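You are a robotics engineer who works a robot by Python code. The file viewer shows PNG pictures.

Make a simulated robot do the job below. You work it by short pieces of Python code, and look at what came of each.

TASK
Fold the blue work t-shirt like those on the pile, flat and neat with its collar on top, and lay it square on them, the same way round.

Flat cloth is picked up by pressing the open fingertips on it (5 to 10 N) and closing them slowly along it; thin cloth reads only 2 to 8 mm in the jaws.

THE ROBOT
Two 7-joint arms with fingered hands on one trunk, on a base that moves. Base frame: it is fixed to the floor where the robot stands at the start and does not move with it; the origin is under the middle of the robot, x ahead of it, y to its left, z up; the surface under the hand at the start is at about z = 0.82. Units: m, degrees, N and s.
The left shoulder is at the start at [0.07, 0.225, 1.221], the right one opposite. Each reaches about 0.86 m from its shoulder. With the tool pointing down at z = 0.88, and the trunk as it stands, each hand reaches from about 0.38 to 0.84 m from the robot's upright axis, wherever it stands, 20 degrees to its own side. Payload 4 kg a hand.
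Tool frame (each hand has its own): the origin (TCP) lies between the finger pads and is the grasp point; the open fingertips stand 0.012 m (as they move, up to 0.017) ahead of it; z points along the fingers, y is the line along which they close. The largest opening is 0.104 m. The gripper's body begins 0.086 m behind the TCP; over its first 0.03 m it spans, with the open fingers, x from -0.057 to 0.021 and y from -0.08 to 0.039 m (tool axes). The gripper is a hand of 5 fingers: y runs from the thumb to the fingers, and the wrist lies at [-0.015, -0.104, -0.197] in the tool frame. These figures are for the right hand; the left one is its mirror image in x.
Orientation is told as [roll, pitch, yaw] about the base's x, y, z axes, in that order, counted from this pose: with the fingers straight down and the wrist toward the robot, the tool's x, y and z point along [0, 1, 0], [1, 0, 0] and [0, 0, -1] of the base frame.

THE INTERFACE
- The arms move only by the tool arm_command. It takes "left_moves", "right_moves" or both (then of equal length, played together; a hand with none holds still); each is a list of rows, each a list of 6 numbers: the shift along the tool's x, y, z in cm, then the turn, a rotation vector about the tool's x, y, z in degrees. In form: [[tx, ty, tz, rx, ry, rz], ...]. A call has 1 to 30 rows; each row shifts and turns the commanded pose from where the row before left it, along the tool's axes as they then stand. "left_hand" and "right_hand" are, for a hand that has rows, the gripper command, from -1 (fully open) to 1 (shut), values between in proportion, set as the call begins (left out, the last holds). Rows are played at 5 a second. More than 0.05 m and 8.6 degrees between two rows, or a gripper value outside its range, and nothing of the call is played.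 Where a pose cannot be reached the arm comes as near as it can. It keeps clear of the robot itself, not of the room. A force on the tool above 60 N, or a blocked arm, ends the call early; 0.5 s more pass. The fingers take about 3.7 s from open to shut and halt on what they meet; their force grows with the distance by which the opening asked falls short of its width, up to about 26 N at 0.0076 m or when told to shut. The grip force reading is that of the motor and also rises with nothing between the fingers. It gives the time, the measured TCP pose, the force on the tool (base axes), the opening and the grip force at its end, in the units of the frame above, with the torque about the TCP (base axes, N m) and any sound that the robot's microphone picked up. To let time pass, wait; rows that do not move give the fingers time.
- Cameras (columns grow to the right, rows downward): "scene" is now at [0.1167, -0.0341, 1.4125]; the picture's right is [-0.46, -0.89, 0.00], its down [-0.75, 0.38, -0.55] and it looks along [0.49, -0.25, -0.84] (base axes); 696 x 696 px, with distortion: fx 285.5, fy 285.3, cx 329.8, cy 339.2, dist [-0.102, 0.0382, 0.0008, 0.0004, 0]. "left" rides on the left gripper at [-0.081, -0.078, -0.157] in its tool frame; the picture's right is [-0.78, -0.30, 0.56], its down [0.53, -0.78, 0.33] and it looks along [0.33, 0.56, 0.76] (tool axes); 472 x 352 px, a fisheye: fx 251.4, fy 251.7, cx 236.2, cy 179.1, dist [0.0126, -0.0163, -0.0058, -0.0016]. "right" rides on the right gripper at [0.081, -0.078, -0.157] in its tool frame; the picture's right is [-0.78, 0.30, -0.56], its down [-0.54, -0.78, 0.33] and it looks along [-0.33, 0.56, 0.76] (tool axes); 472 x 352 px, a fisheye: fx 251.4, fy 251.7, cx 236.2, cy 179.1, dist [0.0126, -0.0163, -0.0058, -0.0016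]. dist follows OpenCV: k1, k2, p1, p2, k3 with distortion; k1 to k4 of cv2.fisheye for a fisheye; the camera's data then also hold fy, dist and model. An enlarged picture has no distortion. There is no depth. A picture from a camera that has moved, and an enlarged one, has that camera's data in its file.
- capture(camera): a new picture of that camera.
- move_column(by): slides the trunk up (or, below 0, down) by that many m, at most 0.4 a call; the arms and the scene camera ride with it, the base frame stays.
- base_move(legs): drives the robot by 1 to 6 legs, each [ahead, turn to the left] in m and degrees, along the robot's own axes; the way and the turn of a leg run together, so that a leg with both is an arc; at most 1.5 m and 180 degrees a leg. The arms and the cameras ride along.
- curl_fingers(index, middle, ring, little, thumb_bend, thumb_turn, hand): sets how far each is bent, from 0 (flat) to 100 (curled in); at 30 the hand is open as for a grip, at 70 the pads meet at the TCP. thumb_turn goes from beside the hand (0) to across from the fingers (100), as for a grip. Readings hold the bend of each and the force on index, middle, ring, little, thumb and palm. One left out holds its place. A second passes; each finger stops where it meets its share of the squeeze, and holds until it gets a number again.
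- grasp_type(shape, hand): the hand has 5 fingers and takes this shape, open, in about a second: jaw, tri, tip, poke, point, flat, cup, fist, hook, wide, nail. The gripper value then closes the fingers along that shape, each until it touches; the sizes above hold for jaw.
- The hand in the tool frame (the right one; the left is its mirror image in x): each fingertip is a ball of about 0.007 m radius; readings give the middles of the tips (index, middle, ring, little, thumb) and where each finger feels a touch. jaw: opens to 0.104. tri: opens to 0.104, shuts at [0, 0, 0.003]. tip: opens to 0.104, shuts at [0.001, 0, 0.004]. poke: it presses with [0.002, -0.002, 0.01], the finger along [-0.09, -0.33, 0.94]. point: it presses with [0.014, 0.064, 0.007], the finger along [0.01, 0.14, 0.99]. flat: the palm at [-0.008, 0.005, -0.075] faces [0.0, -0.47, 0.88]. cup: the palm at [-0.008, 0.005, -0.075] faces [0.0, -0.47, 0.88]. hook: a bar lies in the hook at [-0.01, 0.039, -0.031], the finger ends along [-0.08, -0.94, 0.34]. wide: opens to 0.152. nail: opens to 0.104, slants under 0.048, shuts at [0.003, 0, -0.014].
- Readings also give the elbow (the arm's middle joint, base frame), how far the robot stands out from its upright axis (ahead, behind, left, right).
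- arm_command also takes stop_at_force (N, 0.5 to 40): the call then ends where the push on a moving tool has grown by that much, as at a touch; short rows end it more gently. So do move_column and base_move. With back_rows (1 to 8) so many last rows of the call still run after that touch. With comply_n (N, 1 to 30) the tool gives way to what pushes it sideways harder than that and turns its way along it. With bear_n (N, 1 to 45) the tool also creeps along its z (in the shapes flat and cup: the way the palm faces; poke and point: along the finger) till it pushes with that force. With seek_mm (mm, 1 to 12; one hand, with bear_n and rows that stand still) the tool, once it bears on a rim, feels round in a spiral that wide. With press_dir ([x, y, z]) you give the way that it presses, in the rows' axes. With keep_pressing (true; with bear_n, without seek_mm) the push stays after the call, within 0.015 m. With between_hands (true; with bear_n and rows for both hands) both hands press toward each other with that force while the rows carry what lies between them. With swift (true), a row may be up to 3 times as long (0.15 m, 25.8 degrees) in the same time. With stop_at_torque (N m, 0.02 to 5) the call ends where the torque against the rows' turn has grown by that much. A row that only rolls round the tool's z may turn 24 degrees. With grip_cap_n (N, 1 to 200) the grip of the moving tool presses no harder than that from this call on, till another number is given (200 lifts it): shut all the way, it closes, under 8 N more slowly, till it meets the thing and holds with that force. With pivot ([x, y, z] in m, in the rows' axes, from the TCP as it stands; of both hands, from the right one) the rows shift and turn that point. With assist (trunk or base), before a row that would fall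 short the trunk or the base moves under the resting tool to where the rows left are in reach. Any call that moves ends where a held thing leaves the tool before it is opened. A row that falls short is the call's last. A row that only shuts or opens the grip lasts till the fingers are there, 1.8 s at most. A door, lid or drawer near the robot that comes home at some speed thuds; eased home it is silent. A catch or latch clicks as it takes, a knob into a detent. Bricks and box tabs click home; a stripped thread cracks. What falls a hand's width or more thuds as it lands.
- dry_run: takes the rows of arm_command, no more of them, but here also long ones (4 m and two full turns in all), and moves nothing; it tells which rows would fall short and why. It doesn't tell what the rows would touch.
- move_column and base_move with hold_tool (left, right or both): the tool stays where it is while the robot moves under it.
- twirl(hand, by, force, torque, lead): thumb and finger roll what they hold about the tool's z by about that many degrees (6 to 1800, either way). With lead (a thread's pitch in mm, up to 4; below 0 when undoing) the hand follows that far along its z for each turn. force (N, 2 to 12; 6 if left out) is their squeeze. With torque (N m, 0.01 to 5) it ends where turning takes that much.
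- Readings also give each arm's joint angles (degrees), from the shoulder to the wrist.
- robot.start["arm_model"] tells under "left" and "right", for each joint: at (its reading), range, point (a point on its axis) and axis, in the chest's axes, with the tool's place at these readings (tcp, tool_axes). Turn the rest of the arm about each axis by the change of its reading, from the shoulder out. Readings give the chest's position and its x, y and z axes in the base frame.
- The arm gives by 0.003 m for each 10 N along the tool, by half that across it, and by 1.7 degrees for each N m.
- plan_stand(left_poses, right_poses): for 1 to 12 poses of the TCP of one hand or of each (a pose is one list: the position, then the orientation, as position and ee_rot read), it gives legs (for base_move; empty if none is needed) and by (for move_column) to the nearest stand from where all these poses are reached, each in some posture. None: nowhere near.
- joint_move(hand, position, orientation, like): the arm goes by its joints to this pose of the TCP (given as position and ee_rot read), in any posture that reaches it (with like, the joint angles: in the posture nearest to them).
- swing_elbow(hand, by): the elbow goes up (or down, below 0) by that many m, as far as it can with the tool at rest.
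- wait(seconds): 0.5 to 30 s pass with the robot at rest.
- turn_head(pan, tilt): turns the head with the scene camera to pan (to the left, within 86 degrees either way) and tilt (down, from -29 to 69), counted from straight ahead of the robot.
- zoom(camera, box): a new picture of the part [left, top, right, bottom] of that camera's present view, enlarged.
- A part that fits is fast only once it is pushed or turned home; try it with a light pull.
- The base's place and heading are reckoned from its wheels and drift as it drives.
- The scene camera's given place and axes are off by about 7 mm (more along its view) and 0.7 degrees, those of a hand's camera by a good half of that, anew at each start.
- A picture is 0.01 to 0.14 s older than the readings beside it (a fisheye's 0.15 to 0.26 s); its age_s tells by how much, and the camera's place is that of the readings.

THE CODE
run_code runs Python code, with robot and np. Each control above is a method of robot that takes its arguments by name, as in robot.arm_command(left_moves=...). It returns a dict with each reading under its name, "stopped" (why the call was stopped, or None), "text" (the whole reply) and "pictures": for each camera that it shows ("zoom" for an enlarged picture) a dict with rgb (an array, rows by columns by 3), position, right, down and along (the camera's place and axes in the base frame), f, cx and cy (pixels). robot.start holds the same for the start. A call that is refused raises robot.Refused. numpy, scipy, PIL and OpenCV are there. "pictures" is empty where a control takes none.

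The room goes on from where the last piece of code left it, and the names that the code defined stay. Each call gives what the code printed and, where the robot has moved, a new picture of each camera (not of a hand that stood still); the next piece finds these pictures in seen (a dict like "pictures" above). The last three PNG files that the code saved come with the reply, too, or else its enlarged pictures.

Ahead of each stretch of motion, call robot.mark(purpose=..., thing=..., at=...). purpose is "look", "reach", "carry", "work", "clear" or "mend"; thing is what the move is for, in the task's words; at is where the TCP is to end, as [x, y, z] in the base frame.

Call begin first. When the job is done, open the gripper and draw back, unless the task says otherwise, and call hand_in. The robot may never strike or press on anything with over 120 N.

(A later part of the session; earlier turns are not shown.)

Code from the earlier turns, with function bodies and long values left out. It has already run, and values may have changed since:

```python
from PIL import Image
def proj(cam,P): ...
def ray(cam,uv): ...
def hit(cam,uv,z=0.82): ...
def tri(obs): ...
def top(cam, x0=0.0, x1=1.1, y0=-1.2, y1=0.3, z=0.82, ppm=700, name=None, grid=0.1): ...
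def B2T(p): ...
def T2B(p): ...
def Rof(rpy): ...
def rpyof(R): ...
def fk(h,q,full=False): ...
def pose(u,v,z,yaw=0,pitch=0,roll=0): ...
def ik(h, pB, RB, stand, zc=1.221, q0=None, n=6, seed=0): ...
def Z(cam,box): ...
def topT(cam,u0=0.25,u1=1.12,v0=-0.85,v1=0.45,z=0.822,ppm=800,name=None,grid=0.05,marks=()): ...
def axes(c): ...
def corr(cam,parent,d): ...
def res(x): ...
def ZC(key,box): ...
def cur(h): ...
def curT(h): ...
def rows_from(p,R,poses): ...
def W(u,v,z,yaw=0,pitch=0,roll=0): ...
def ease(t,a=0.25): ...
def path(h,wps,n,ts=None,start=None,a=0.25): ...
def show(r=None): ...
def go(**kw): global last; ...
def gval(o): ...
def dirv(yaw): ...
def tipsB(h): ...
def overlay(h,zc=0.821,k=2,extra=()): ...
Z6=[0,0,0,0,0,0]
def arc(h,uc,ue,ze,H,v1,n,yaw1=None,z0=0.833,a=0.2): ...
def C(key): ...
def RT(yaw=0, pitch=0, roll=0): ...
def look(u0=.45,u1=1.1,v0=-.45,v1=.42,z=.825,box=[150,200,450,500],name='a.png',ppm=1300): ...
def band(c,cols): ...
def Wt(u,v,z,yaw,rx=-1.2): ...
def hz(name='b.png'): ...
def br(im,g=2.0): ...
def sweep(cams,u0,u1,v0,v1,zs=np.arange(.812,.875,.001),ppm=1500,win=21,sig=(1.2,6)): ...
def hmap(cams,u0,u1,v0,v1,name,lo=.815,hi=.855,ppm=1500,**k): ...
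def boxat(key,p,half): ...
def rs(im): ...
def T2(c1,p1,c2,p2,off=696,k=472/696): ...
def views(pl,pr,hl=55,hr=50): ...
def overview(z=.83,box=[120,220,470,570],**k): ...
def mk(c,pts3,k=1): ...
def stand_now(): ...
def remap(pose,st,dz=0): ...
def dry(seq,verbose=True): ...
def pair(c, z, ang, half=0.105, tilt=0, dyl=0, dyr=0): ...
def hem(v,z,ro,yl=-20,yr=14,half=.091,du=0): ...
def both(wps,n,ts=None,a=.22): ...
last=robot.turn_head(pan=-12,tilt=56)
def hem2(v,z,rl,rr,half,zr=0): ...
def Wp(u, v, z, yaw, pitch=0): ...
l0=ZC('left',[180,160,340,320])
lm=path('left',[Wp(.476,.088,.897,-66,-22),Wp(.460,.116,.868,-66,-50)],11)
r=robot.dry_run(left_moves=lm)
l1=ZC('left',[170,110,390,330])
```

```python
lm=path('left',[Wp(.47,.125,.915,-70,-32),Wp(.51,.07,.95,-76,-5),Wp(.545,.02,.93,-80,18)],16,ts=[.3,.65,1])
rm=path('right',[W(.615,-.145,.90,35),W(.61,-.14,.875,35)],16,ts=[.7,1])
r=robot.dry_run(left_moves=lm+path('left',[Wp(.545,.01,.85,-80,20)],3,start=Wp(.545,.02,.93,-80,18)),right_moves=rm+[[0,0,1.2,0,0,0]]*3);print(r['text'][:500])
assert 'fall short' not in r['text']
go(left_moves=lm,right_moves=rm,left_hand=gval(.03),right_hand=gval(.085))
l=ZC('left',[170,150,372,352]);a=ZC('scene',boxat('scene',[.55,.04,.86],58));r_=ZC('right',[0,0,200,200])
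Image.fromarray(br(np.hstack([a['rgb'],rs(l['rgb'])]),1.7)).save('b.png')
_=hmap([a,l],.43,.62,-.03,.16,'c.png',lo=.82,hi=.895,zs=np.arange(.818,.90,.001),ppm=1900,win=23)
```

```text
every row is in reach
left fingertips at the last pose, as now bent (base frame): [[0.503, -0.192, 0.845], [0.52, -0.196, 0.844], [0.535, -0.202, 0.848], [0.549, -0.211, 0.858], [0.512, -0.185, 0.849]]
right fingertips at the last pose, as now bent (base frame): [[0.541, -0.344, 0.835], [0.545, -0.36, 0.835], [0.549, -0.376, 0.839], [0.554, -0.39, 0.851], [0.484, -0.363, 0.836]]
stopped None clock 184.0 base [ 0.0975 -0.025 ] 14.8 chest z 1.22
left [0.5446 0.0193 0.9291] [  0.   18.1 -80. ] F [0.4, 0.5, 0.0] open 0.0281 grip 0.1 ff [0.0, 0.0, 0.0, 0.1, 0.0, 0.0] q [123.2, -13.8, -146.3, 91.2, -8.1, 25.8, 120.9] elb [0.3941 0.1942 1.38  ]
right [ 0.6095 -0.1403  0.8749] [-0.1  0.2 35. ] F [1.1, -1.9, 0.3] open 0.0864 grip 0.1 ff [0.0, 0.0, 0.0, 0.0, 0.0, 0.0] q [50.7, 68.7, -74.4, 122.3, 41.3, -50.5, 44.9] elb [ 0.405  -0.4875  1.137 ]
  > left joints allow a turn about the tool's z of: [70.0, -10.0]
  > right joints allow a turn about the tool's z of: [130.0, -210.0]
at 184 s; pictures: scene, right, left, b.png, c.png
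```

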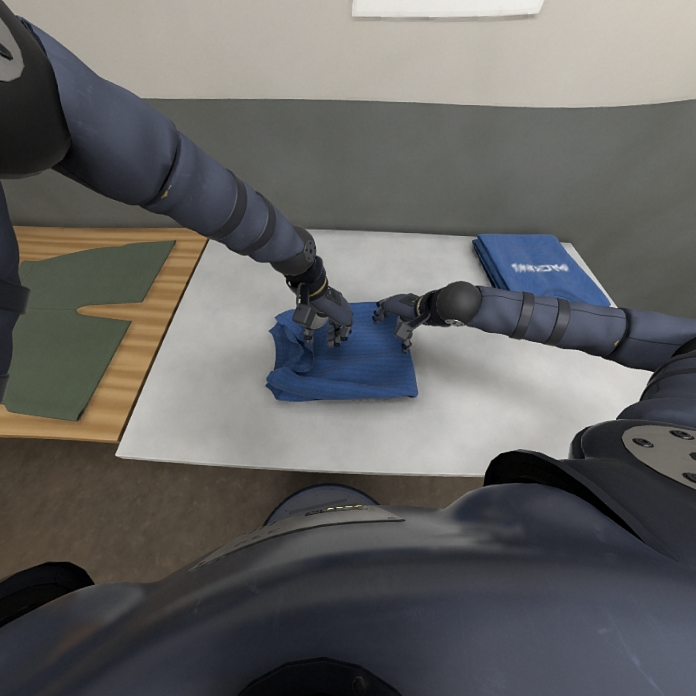

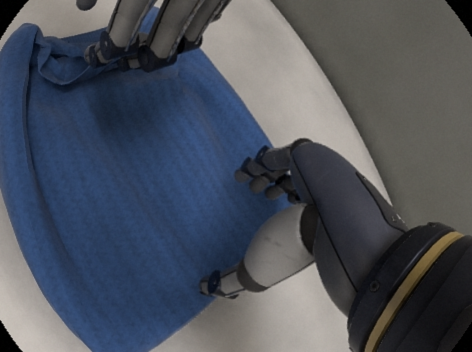

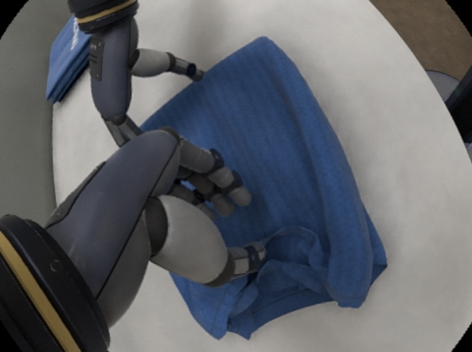

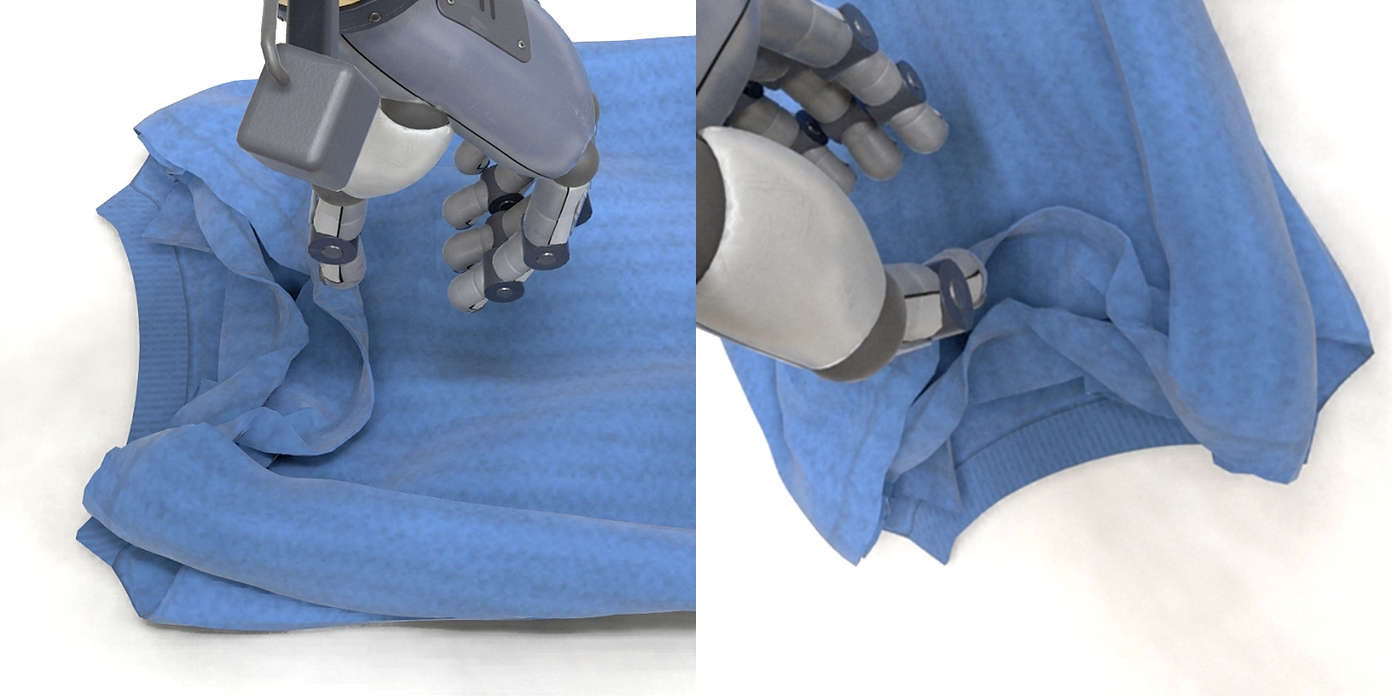

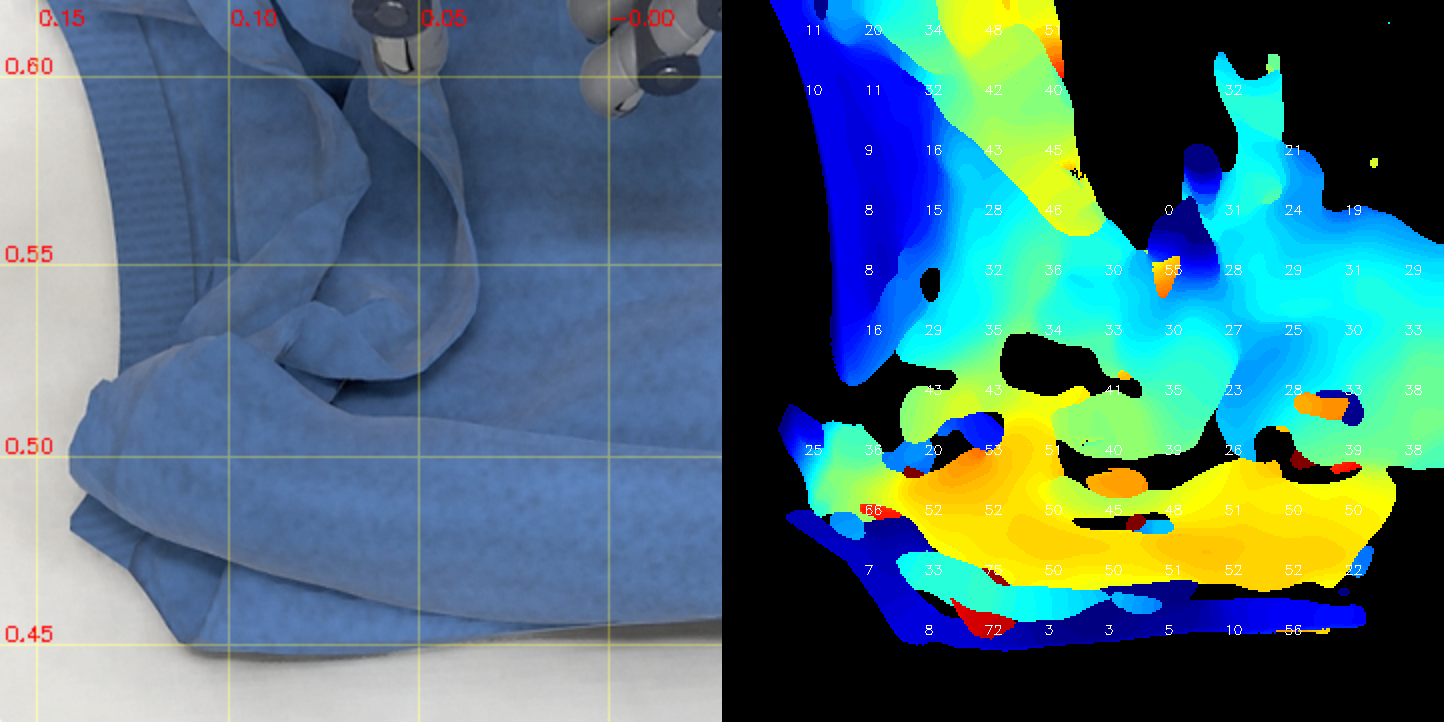

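```python
import inspect
print(curT('left'),curT('right'))
```

```text
(array([0.5446, 0.0193, 0.9291]), array([  0. ,  18.1, -80. ])) (array([ 0.6095, -0.1403,  0.8749]), array([-0.1,  0.2, 35. ]))
at 184 s; pictures: none, as the robot has not moved
```

```python
from PIL import Image
cs=C('scene'); cl=C('left'); cr=C('right')
print(type(cs), cs.keys() if hasattr(cs,'keys') else '')
z=ZC('scene',boxat('scene',[0.58,-0.02,0.84],110))
Image.fromarray(z['rgb']).save('a.png')
Image.fromarray(np.hstack([cl['rgb'],cr['rgb']])).resize((1888,704)).save('b.png')
Image.fromarray(cs['rgb']).save('c.png')
print(last['text'])
```

```text
<class 'dict'> dict_keys(['position', 'right', 'down', 'along', 'f', 'cx', 'cy', 'fy', 'dist', 'model', 'age_s', 'rgb'])
clock: 184.0
left_position: [0.5128, -0.1843, 0.9291]
left_ee_rot: [0.0, 18.1, -101.8]
left_force: [0.4, 0.5, 0.0]
left_torque: [-0.01, -0.07, -0.01]
left_opening: 0.0281
left_grasp_force: 0.1
left_shape: jaw
left_bend: [58.0, 58.0, 58.0, 58.0, 59.0, 100.0]
left_finger forces: [0.0, 0.0, 0.0, 0.1, 0.0, 0.0]
left_fingertips: [[-0.0062, 0.0221, 0.0035], [0.0118, 0.0217, 0.0039], [0.0276, 0.023, 0.0004], [0.0425, 0.0245, -0.0124], [0.0003, -0.0227, 0.0026]]
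left_joint angles: [123.2, -13.8, -146.3, 91.2, -8.1, 25.8, 120.9]
left_elbow: [0.438, 0.034, 1.38]
right_position: [0.5138, -0.3566, 0.8749]
right_ee_rot: [-0.1, 0.2, 13.2]
right_force: [1.1, -1.9, 0.3]
right_torque: [0.32, 0.39, 0.1]
right_opening: 0.0864
right_grasp_force: 0.1
right_shape: jaw
right_bend: [37.0, 37.0, 37.0, 39.0, 37.0, 98.0]
right_finger forces: [0.0, 0.0, 0.0, 0.0, 0.0, 0.0]
right_fingertips: [[0.0059, 0.0497, 0.0044], [-0.0108, 0.0505, 0.0038], [-0.0276, 0.0501, -0.0001], [-0.0421, 0.0487, -0.0148], [0.0, -0.0506, 0.0026]]
right_joint angles: [50.7, 68.7, -74.4, 122.3, 41.3, -50.5, 44.9]
right_elbow: [0.195, -0.603, 1.137]
left joints allow a turn about the tool's z of: [70.0, -10.0]
right joints allow a turn about the tool's z of: [130.0, -210.0]
trunk travel left (down, up): [-0.716, 0.224]
robot x, y, heading: [0.0813, -0.0594, -7.0]
stands out: [0.54, 0.27, 0.31, 0.6]
chest position: [0.0795, -0.0603, 1.22]
chest axes: [[0.9928, -0.1194, -0.0002], [0.1194, 0.9928, 0.0002], [0.0002, -0.0003, 1.0]]
head pan, tilt: [-12.0, 56.0]
at 184 s; pictures: a.png, b.png, c.png
```

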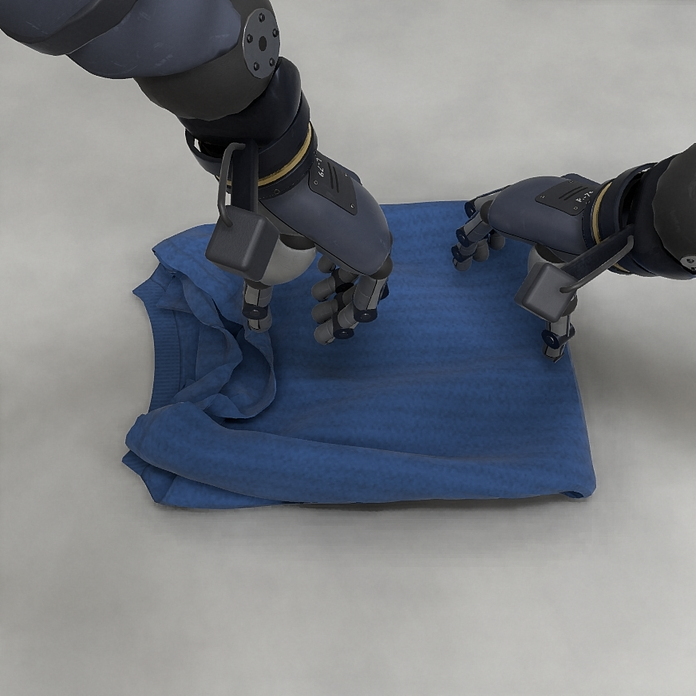

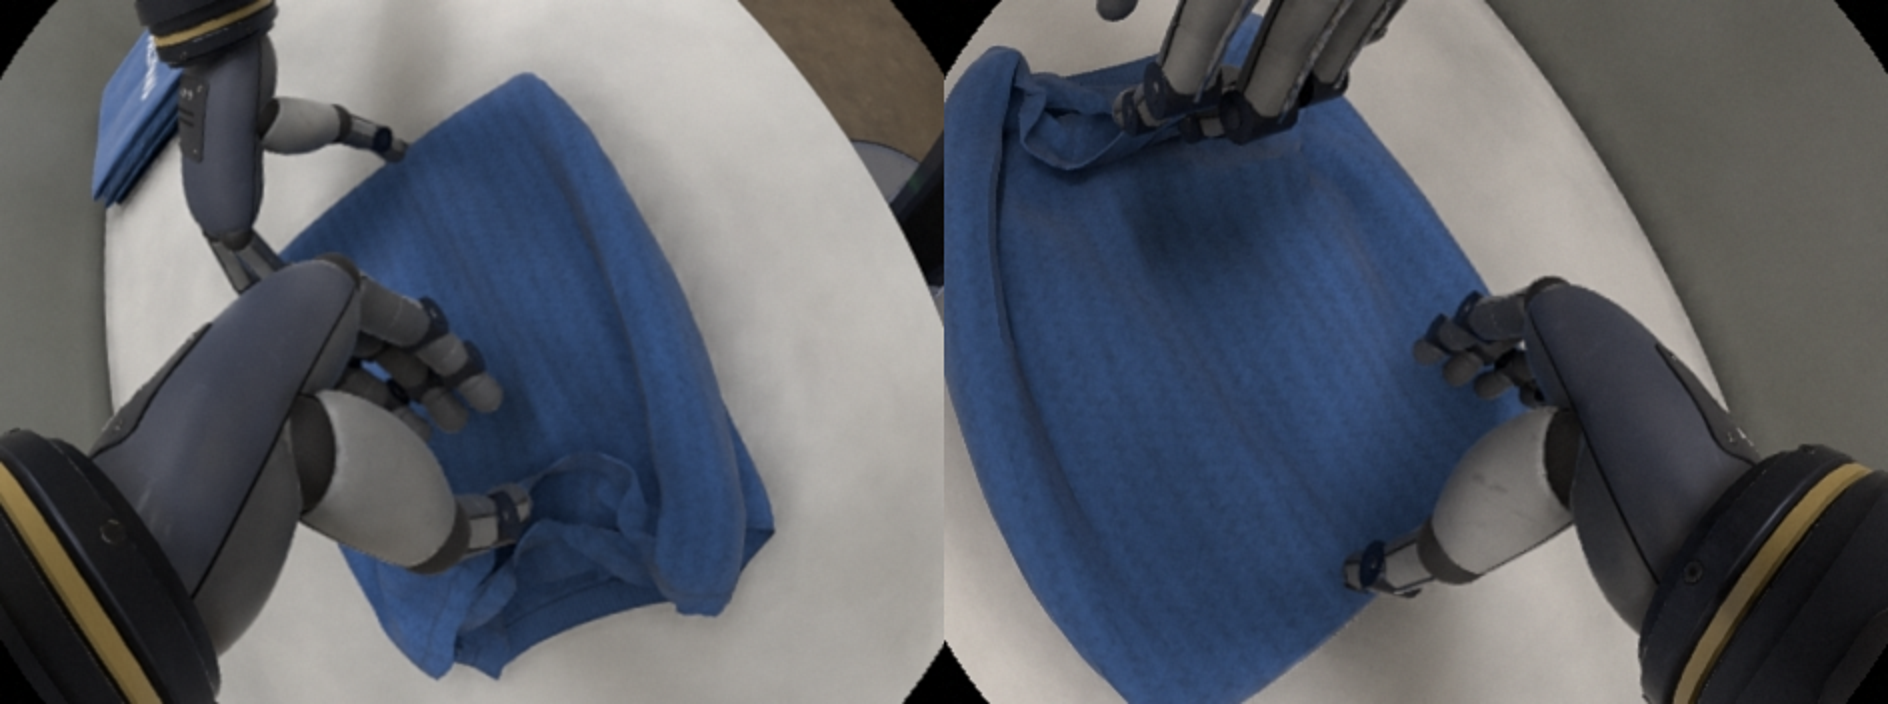

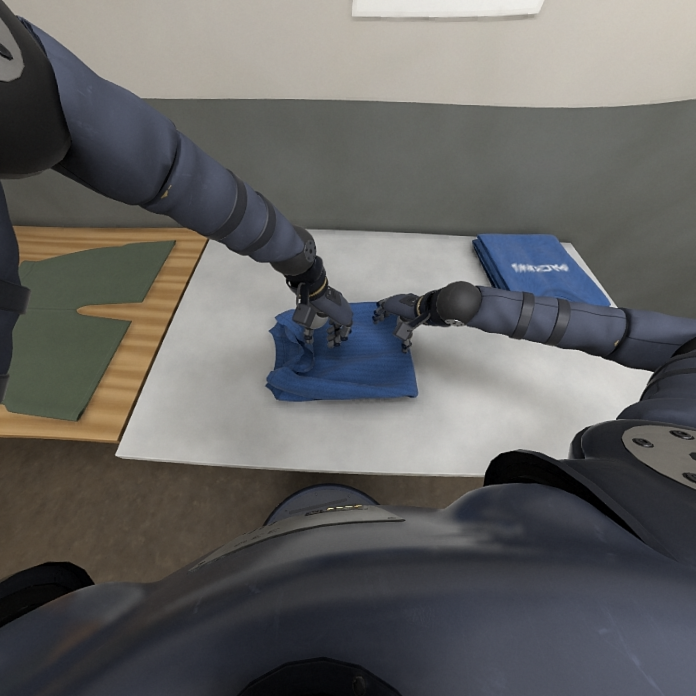

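```python
robot.mark(purpose="work",thing="blue work t-shirt",at=list(T2B([0.6095,-0.14,0.838])))
r=go(right_moves=[[0,0,1.2,0,0,0],[0,0,1.0,0,0,0],Z6,Z6,Z6,Z6,Z6],bear_n=6,keep_pressing=True)
print(curT('right'))
```

```text
stopped None clock 185.9 base [ 0.0975 -0.025 ] 14.8 chest z 1.22
left [0.5445 0.0196 0.9291] [  0.   18.  -79.9] F [0.4, 0.5, 0.0] open 0.0281 grip 0.1 ff [0.0, 0.1, 0.1, 0.0, 0.0, 0.0] q [123.3, -13.7, -146.3, 91.3, -8.1, 25.7, 120.8] elb [0.3941 0.1942 1.38  ]
right [ 0.6097 -0.1405  0.8413] [-0.1  0.1 35. ] F [0.6, 0.1, 1.6] open 0.0842 grip 0.0 ff [0.0, 0.0, 0.0, 0.0, 0.0, 0.0] q [46.8, 66.8, -75.4, 118.9, 36.2, -47.1, 46.4] elb [ 0.4054 -0.483   1.123 ]
  > left_mean force: [0.45, 0.55, 0.04]
  > right_mean force: [0.58, 0.04, 1.55]
  > right_still pressing with: 6
  > right joints allow a turn about the tool's z of: [80.0, -210.0]
(array([ 0.6097, -0.1405,  0.8413]), array([-0.1,  0.1, 35. ]))
at 186 s; pictures: scene, right
```

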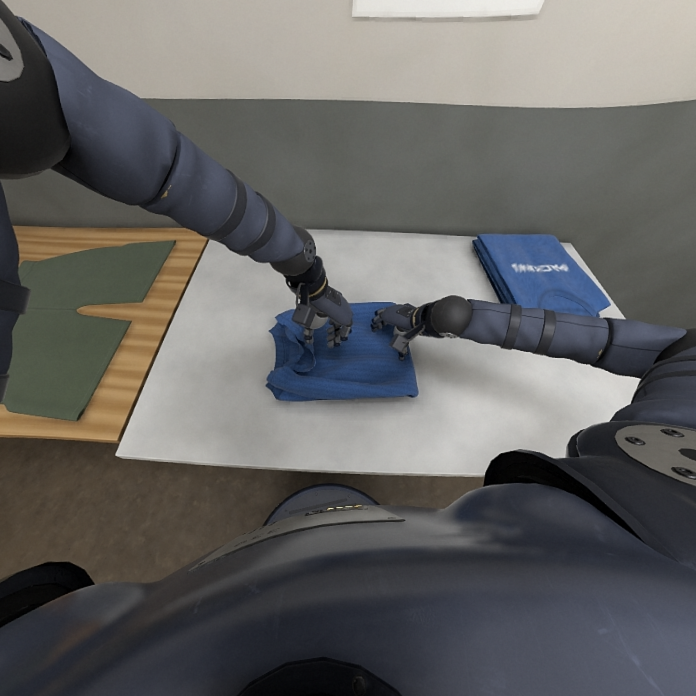

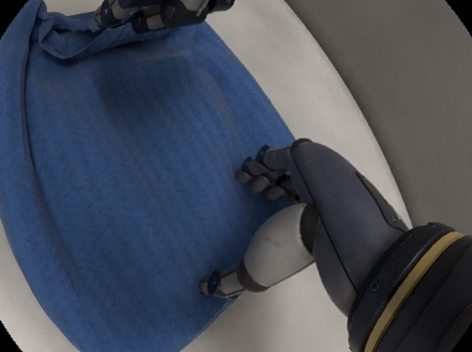

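```python
P=22
w0=Wp(0.540,0.040,0.905,-80,P)
w1=Wp(0.540,0.046,0.868,-80,P)
w2=Wp(0.540,0.165,0.868,-80,P)
rowsA=path('left',[w0,w1],7)
rowsB=path('left',[w2],10,start=w1) if False else None
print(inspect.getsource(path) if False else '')
d=robot.dry_run(left_moves=path('left',[w0,w1,w2],18)); print(d['text'])
print(w1)
```

```text
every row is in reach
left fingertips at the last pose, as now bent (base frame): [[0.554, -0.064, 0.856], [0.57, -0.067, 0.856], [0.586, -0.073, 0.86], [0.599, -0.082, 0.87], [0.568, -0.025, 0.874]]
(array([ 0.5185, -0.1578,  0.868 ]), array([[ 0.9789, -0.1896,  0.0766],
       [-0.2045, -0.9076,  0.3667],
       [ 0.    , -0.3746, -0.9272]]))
at 186 s; pictures: scene
```

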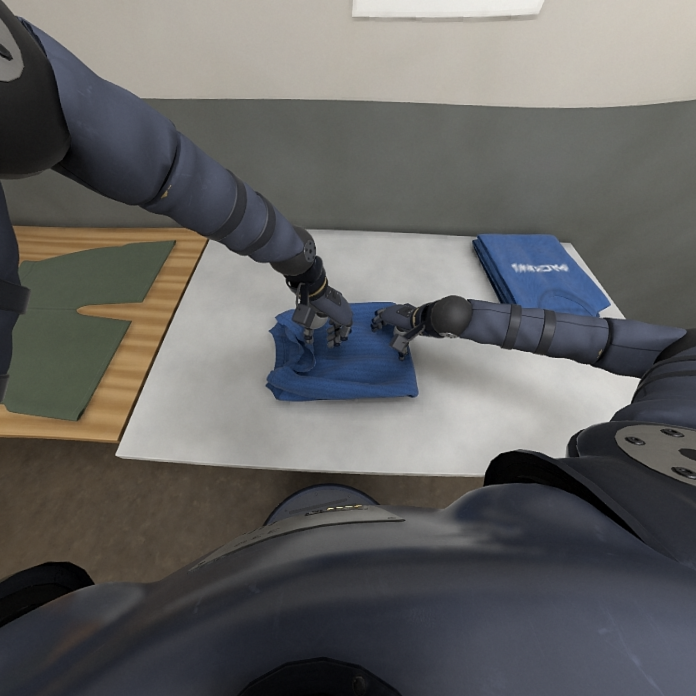

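```python
robot.mark(purpose="work",thing="hem of the blue work t-shirt",at=list(T2B([0.54,0.165,0.868])))
r=go(left_moves=path('left',[w0,w1],12),left_hand=-1)
print(tipsB('left'))
z=ZC('scene',boxat('scene',[0.58,0.0,0.84],90)); Image.fromarray(z['rgb']).save('a.png')
```

```text
stopped None clock 188.7 base [ 0.0975 -0.025 ] 14.8 chest z 1.2206
left [0.5394 0.0461 0.8688] [  0.1  22.  -80. ] F [1.5, 3.3, -1.4] open 0.104 grip 0.0 ff [0.1, 0.1, 0.1, 0.0, 0.1, 0.1] q [112.0, -9.6, -144.4, 89.3, -36.9, 25.4, 140.5] elb [0.4186 0.2245 1.327 ]
right [ 0.6097 -0.1398  0.8393] [-0.1 -0.3 34.9] F [-0.8, -2.4, 5.8] open 0.0874 grip 11.1 ff [0.0, 0.1, 0.1, 0.1, 0.0, 0.1] q [46.2, 66.6, -75.3, 118.6, 35.2, -46.5, 47.0] elb [ 0.405  -0.4821  1.121 ]
  > right_still pressing with: 6
  > left joints allow a turn about the tool's z of: [80.0, -10.0]
[[ 0.501  -0.2086  0.8442]
 [ 0.5185 -0.2117  0.8422]
 [ 0.5345 -0.2172  0.8467]
 [ 0.548  -0.2215  0.8646]
 [ 0.5291 -0.1019  0.889 ]]
at 190 s; pictures: scene, right, left, a.png
```

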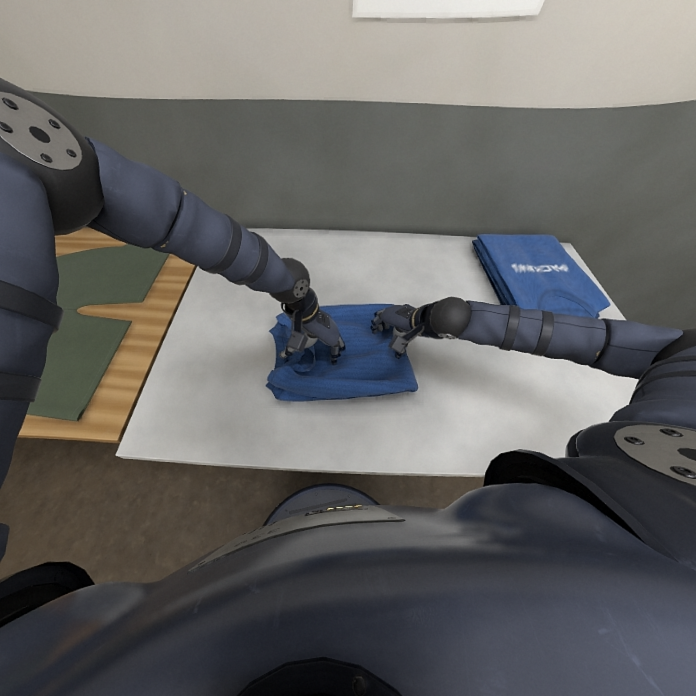

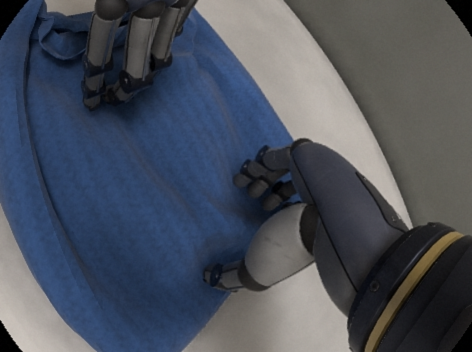

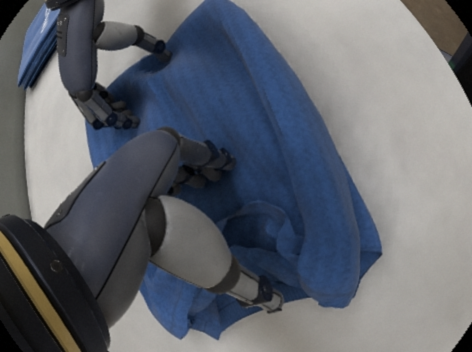

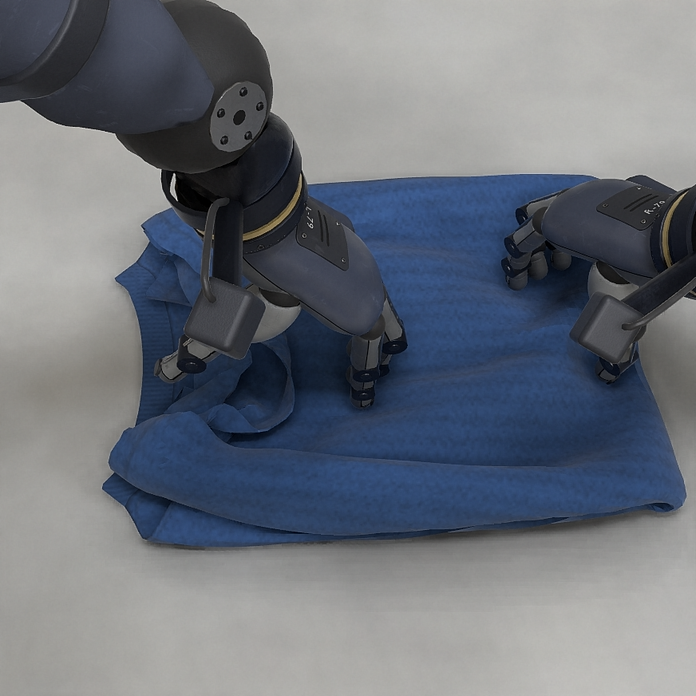

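```python
w2=Wp(0.540,0.120,0.866,-80,P)
r=go(left_moves=path('left',[w2],9))
z=ZC('scene',boxat('scene',[0.58,0.03,0.84],90)); Image.fromarray(z['rgb']).save('a.png')
```

```text
stopped None clock 192.3 base [ 0.0975 -0.025 ] 14.8 chest z 1.2198
left [0.5403 0.1208 0.8654] [  0.1  21.9 -80. ] F [0.6, 1.7, 0.3] open 0.1032 grip 0.0 ff [0.1, 0.1, 0.0, 0.1, 0.1, 0.1] q [107.1, 7.0, -138.7, 93.2, -57.0, 31.7, 145.2] elb [0.4071 0.3179 1.302 ]
right [ 0.6102 -0.1389  0.8394] [-0.1 -0.3 35.1] F [2.1, -1.3, 5.8] open 0.0734 grip 0.2 ff [0.0, 0.1, 0.0, 0.0, 0.1, 0.1] q [46.4, 66.6, -75.3, 118.6, 35.6, -46.6, 46.7] elb [ 0.405  -0.4821  1.121 ]
  > right_still pressing with: 6
  > left joints allow a turn about the tool's z of: [140.0, -10.0]
at 193 s; pictures: scene, left, a.png
```

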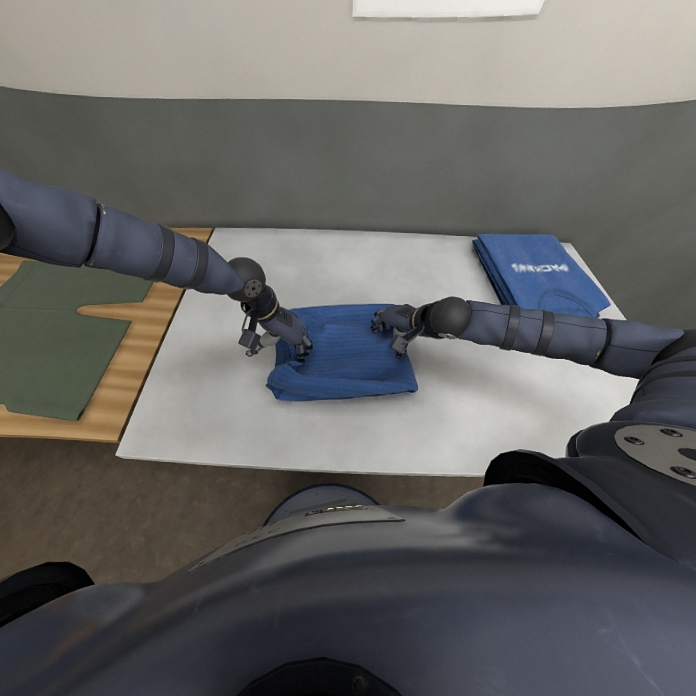

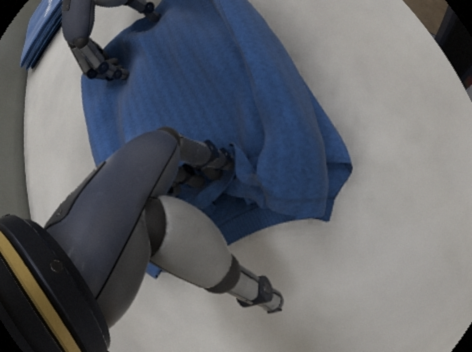

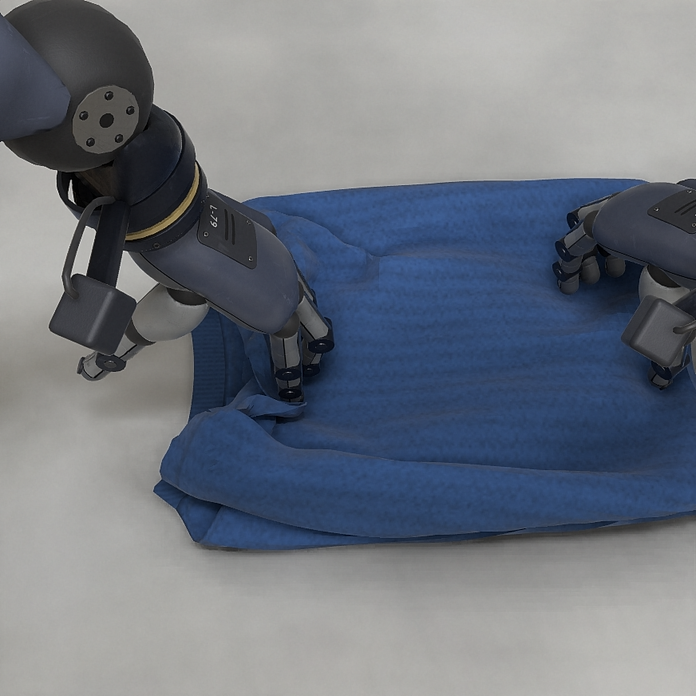

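```python
w3=Wp(0.538,0.180,0.866,-80,P)
r=go(left_moves=path('left',[w3],8))
z=ZC('scene',boxat('scene',[0.57,0.07,0.84],70)); Image.fromarray(z['rgb']).save('a.png')
z=ZC('right',[0,0,200,200]); Image.fromarray(br(z['rgb'],1.5)).save('b.png')
```

```text
stopped None clock 194.4 base [ 0.0975 -0.025 ] 14.8 chest z 1.2208
left [0.5384 0.1799 0.866 ] [ -0.2  22.1 -80.1] F [2.2, 0.7, -2.6] open 0.1032 grip 0.1 ff [0.1, 0.1, 0.1, 0.1, 0.1, 0.1] q [102.2, 20.1, -131.8, 94.5, -67.6, 39.9, 143.3] elb [0.3799 0.3857 1.274 ]
right [ 0.6101 -0.1389  0.8395] [-0.1 -0.2 35.1] F [1.6, -1.1, 5.6] open 0.0734 grip 1.1 ff [0.0, 0.0, 0.0, 0.0, 0.1, 0.0] q [46.3, 66.5, -75.3, 118.5, 35.4, -46.6, 46.8] elb [ 0.405  -0.4821  1.122 ]
  > right_still pressing with: 6
  > left joints allow a turn about the tool's z of: [320.0, -10.0]
at 195 s; pictures: scene, left, a.png, b.png
```

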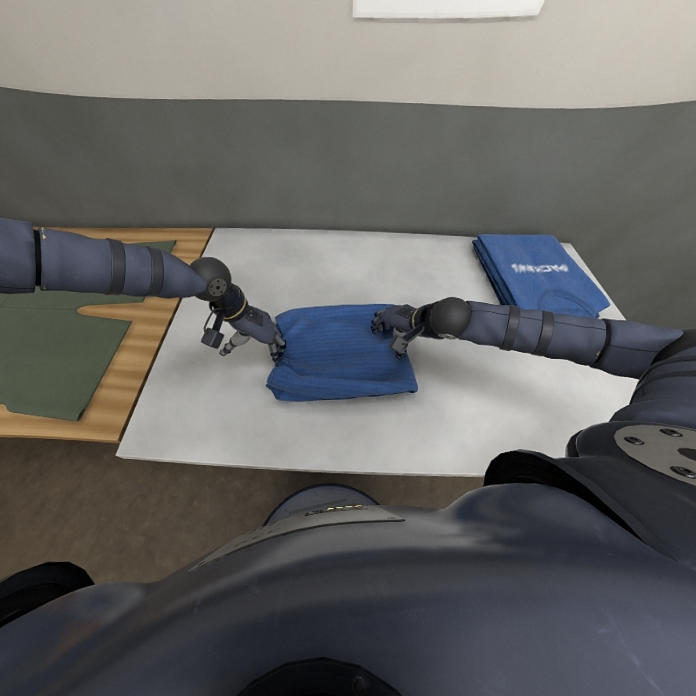

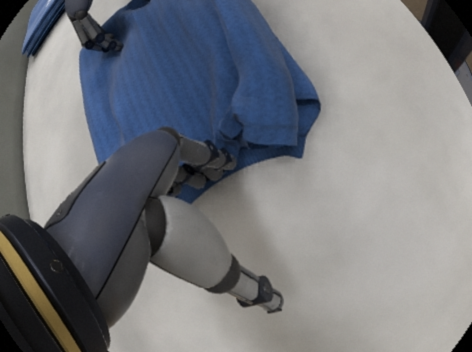

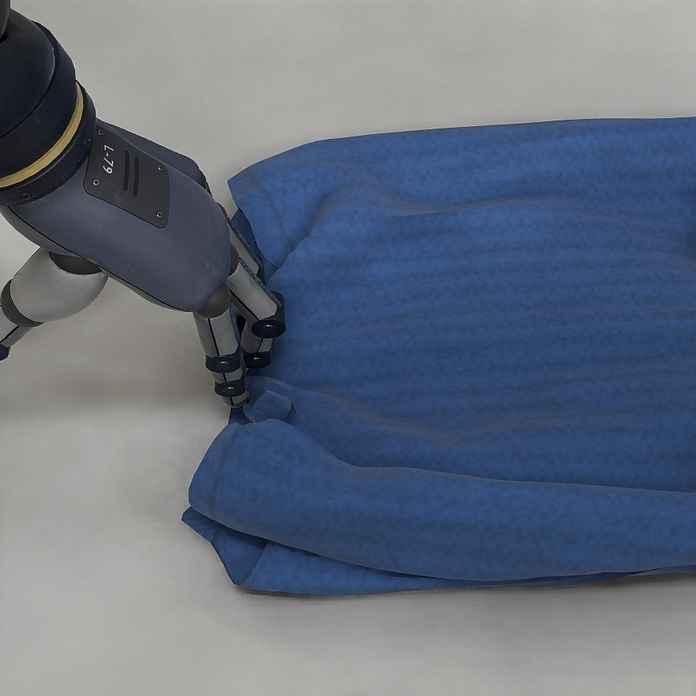

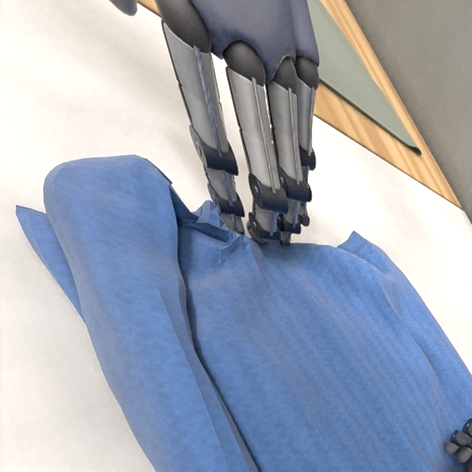

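```python
cs=ZC('scene',boxat('scene',[0.55,0.0,0.84],90)); cr=C('right'); cl=C('left')
topT(cs,0.40,0.78,-0.22,0.20,z=0.85,ppm=2000,name='a.png',grid=0.05)
topT(cl,0.40,0.78,-0.22,0.20,z=0.85,ppm=2000,name='b.png',grid=0.05)
try:
    hmap([cs,cl],0.42,0.62,-0.2,0.17,'c.png',lo=0.82,hi=0.88,zs=np.arange(0.815,0.885,0.002),ppm=1500)
except Exception as e: print(e)
```

```text
at 195 s; pictures: a.png, b.png
```

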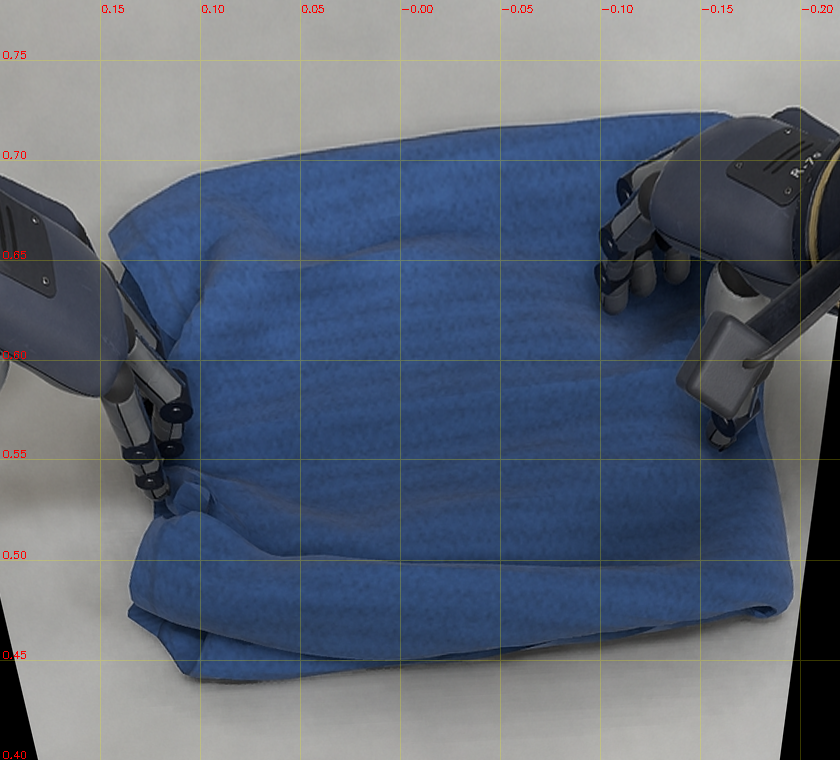

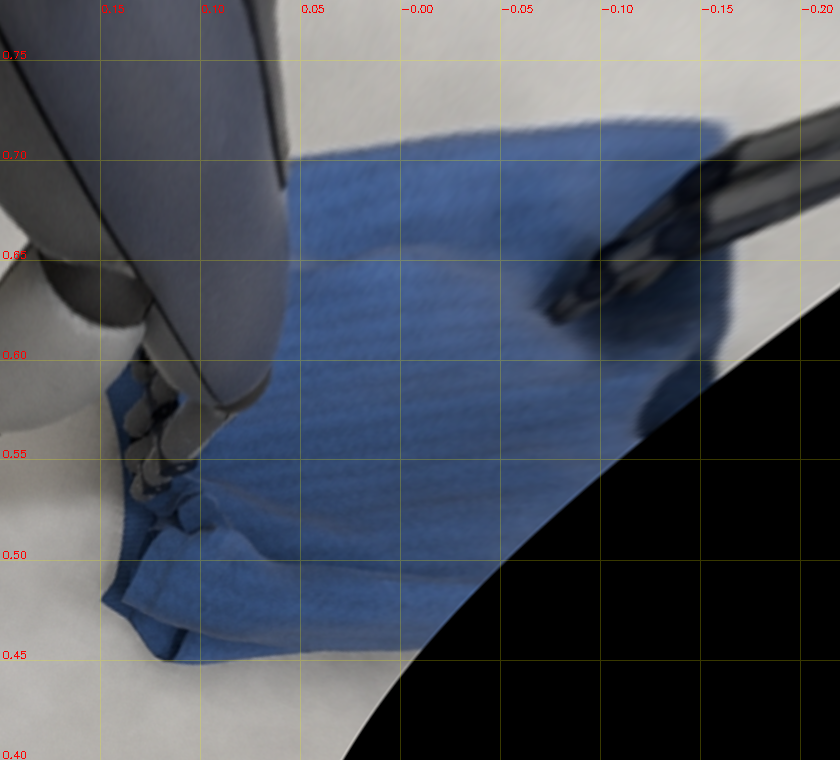

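```python
def plow(uf,vf,zb,yaw,P,h='left'):
    # pose so that the middle fingertip's bottom is at (uf,vf,zb)
    p,R=Wp(0,0,0,yaw,P)
    tip=np.array([0.011 if h=='left' else -0.011,0.059,0.004])
    off=B2T(R@tip)-B2T(np.zeros(3))
    return Wp(uf-off[0],vf-off[1],zb+0.007-off[2],yaw,P)
for yaw,Pp in [(-20,22),(-30,22),(-40,22),(-20,15),(-10,15)]:
    a0=plow(0.558,0.135,0.875,-75,20)
    a1=plow(0.555,0.075,0.875,yaw-10,Pp)
    a2=plow(0.548,0.066,0.836,yaw,Pp)
    a3=plow(0.45,0.098,0.836,yaw,Pp)
    d=robot.dry_run(left_moves=path('left',[a0,a1,a2,a3],26)); print(yaw,Pp,d['text'][:400])
print(robot.start['arm_model']['left'])
```

```text
-20 22 left hand would fall short: row 14, 15, 17, 18, 21, 23 (row 14: joint 6, 7 at its end (1 is at the shoulder); short by 0.012 m and 5.0 degrees; another posture of the arm reaches the last pose; with assist the robot looks for a place from which the rows are in reach)
left fingertips at the last pose, as now bent (base frame): [[0.443, -0.089, 0.844], [0.454, -0.076, 0.844], [0.467, -0.065, 0.846],
-30 22 left hand would fall short: row 17, 19, 21, 22, 24 (row 17: joint 5, 6, 7 at its end (1 is at the shoulder); short by 0.014 m and 3.0 degrees; another posture of the arm reaches the last pose; with assist the robot looks for a place from which the rows are in reach)
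left fingertips at the last pose, as now bent (base frame): [[0.441, -0.087, 0.844], [0.454, -0.077, 0.844], [0.469, -0.068, 0.847], 
-40 22 every row is in reach
left fingertips at the last pose, as now bent (base frame): [[0.44, -0.084, 0.844], [0.455, -0.076, 0.844], [0.471, -0.07, 0.847], [0.484, -0.064, 0.865], [0.393, 0.015, 0.89]]
-20 15 left hand would fall short: row 15, 16, 17, 18 (row 15: joint 5, 7 at its end (1 is at the shoulder); short by 0.008 m and 4.0 degrees; another posture of the arm reaches the last pose; with assist the robot looks for a place from which the rows are in reach)
left fingertips at the last pose, as now bent (base frame): [[0.443, -0.089, 0.844], [0.454, -0.076, 0.844], [0.467, -0.065, 0.847], [0.476,
-10 15 left hand would fall short: row 14, 15, 16, 17, 18 (row 14: joint 5, 7 at its end (1 is at the shoulder); short by 0.011 m and 5.0 degrees; another posture of the arm reaches the last pose; with assist the robot looks for a place from which the rows are in reach)
left fingertips at the last pose, as now bent (base frame): [[0.445, -0.091, 0.844], [0.454, -0.077, 0.844], [0.465, -0.063, 0.847], [0.
{'at': [80.44, 12.05, -60.31, 84.11, 42.77, -97.86, 56.18], 'range': [[-66.0, 170.0], [-23.0, 147.0], [-147.0, 147.0], [2.0, 144.0], [-164.0, 164.0], [-115.0, 115.0], [-172.0, 172.0]], 'point': [[0.0698, 0.1551, 0.0001], [0.0698, 0.2251, 0.0001], [0.1653, 0.2458, -0.016], [0.3933, 0.277, -0.0443], [0.4475, 0.2012, -0.0049], [0.5231, 0.0276, 0.0877], [0.5561, 0.0277, 0.0438]], 'axis': [[0.0, -1.0, 0.0001], [0.1658, 0.0001, 0.9862], [-0.9644, -0.2088, 0.1622], [-0.0421, -0.4845, -0.8738], [-0.3586, 0.8236, -0.4394], [-0.6642, -0.5559, -0.4999], [-0.6007, -0.0012, 0.7995]], 'slides': [False, False, False, False, False, False, False], 'tcp':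 [0.6272, 0.0129, -0.1097], 'tool_axes': [[-0.0001, 1.0, 0.0014], [1.0, 0.0001, -0.0014], [-0.0014, 0.0014, -1.0]]}
at 195 s; pictures: scene
```

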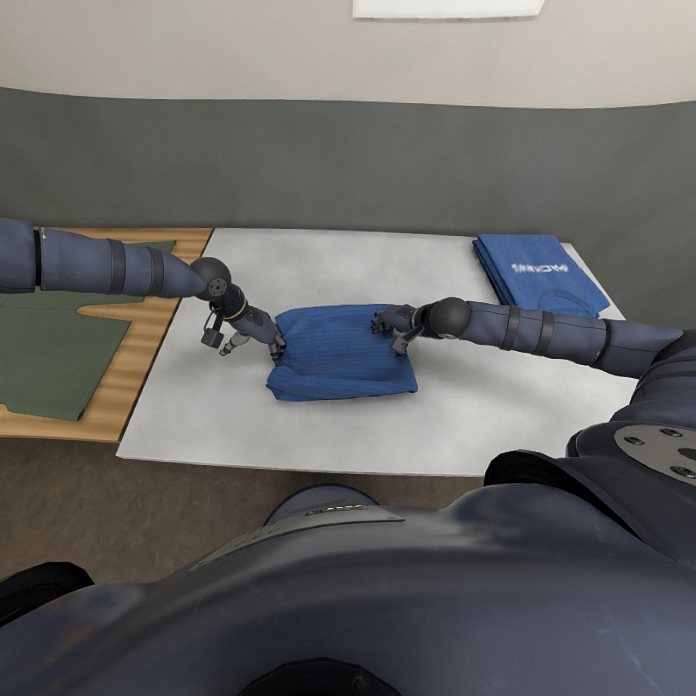

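```python
yaw,Pp=-40,22
a0=plow(0.558,0.138,0.868,-76,21)
a1=plow(0.557,0.085,0.872,-52,Pp)
a2=plow(0.548,0.066,0.834,yaw,Pp)
a3=plow(0.490,0.082,0.835,yaw,Pp)
robot.mark(purpose="work",thing="pleat at the side of the blue work t-shirt",at=list(plow(0.45,0.095,0.836,yaw,Pp)[0]))
rows=path('left',[a0,a1,a2],13)
print(robot.dry_run(left_moves=rows)['text'][:200])
r=go(left_moves=rows)
r=go(left_moves=path('left',[a3],8))
z=ZC('scene',boxat('scene',[0.55,0.03,0.84],80)); Image.fromarray(z['rgb']).save('a.png')
z=ZC('right',[0,0,200,200]); Image.fromarray(br(z['rgb'],1.2)).save('b.png')
```

```text
every row is in reach
left fingertips at the last pose, as now bent (base frame): [[0.519, -0.151, 0.842], [0.534, -0.143, 0.842], [0.55, -0.137, 0.844], [0.563, -0.13, 0.862], [0.472, -0.051, 0.888]]
stopped None clock 199.0 base [ 0.0975 -0.025 ] 14.8 chest z 1.2202
left [0.5001 0.092  0.8672] [ -0.2  22.1 -40.2] F [-1.3, 1.6, 0.7] open 0.104 grip 0.1 ff [0.0, 0.0, 0.0, 0.0, 0.0, 0.1] q [26.4, 2.3, -37.8, 105.6, -156.2, 109.2, 172.4] elb [0.2611 0.252  0.932 ]
right [ 0.61   -0.1388  0.8393] [-0.1 -0.3 35.1] F [2.8, -1.1, 6.6] open 0.0734 grip 0.1 ff [0.0, 0.0, 0.0, 0.0, 0.1, 0.0] q [46.4, 66.5, -75.4, 118.6, 35.5, -46.6, 46.8] elb [ 0.405  -0.4821  1.121 ]
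  > right_still pressing with: 6
  > left joints allow a turn about the tool's z of: [150.0, 0.0]
stopped None clock 201.1 base [ 0.0975 -0.025 ] 14.8 chest z 1.2207
left [0.4423 0.1072 0.8677] [  0.2  22.1 -39.7] F [1.2, 2.0, 2.6] open 0.103 grip 0.0 ff [0.0, 0.0, 0.1, 0.1, 0.0, 0.0] q [18.0, 5.7, -36.5, 118.5, -158.6, 113.6, 172.7] elb [0.2128 0.2596 0.912 ]
right [ 0.61   -0.1388  0.8394] [ 0.  -0.3 35.1] F [2.5, -0.6, 6.5] open 0.0734 grip 0.4 ff [0.0, 0.0, 0.0, 0.0, 0.1, 0.0] q [46.3, 66.5, -75.4, 118.5, 35.4, -46.6, 46.8] elb [ 0.405  -0.4821  1.121 ]
  > right_still pressing with: 6
  > left joints allow a turn about the tool's z of: [360.0, 0.0]
at 201 s; pictures: scene, left, a.png, b.png
```

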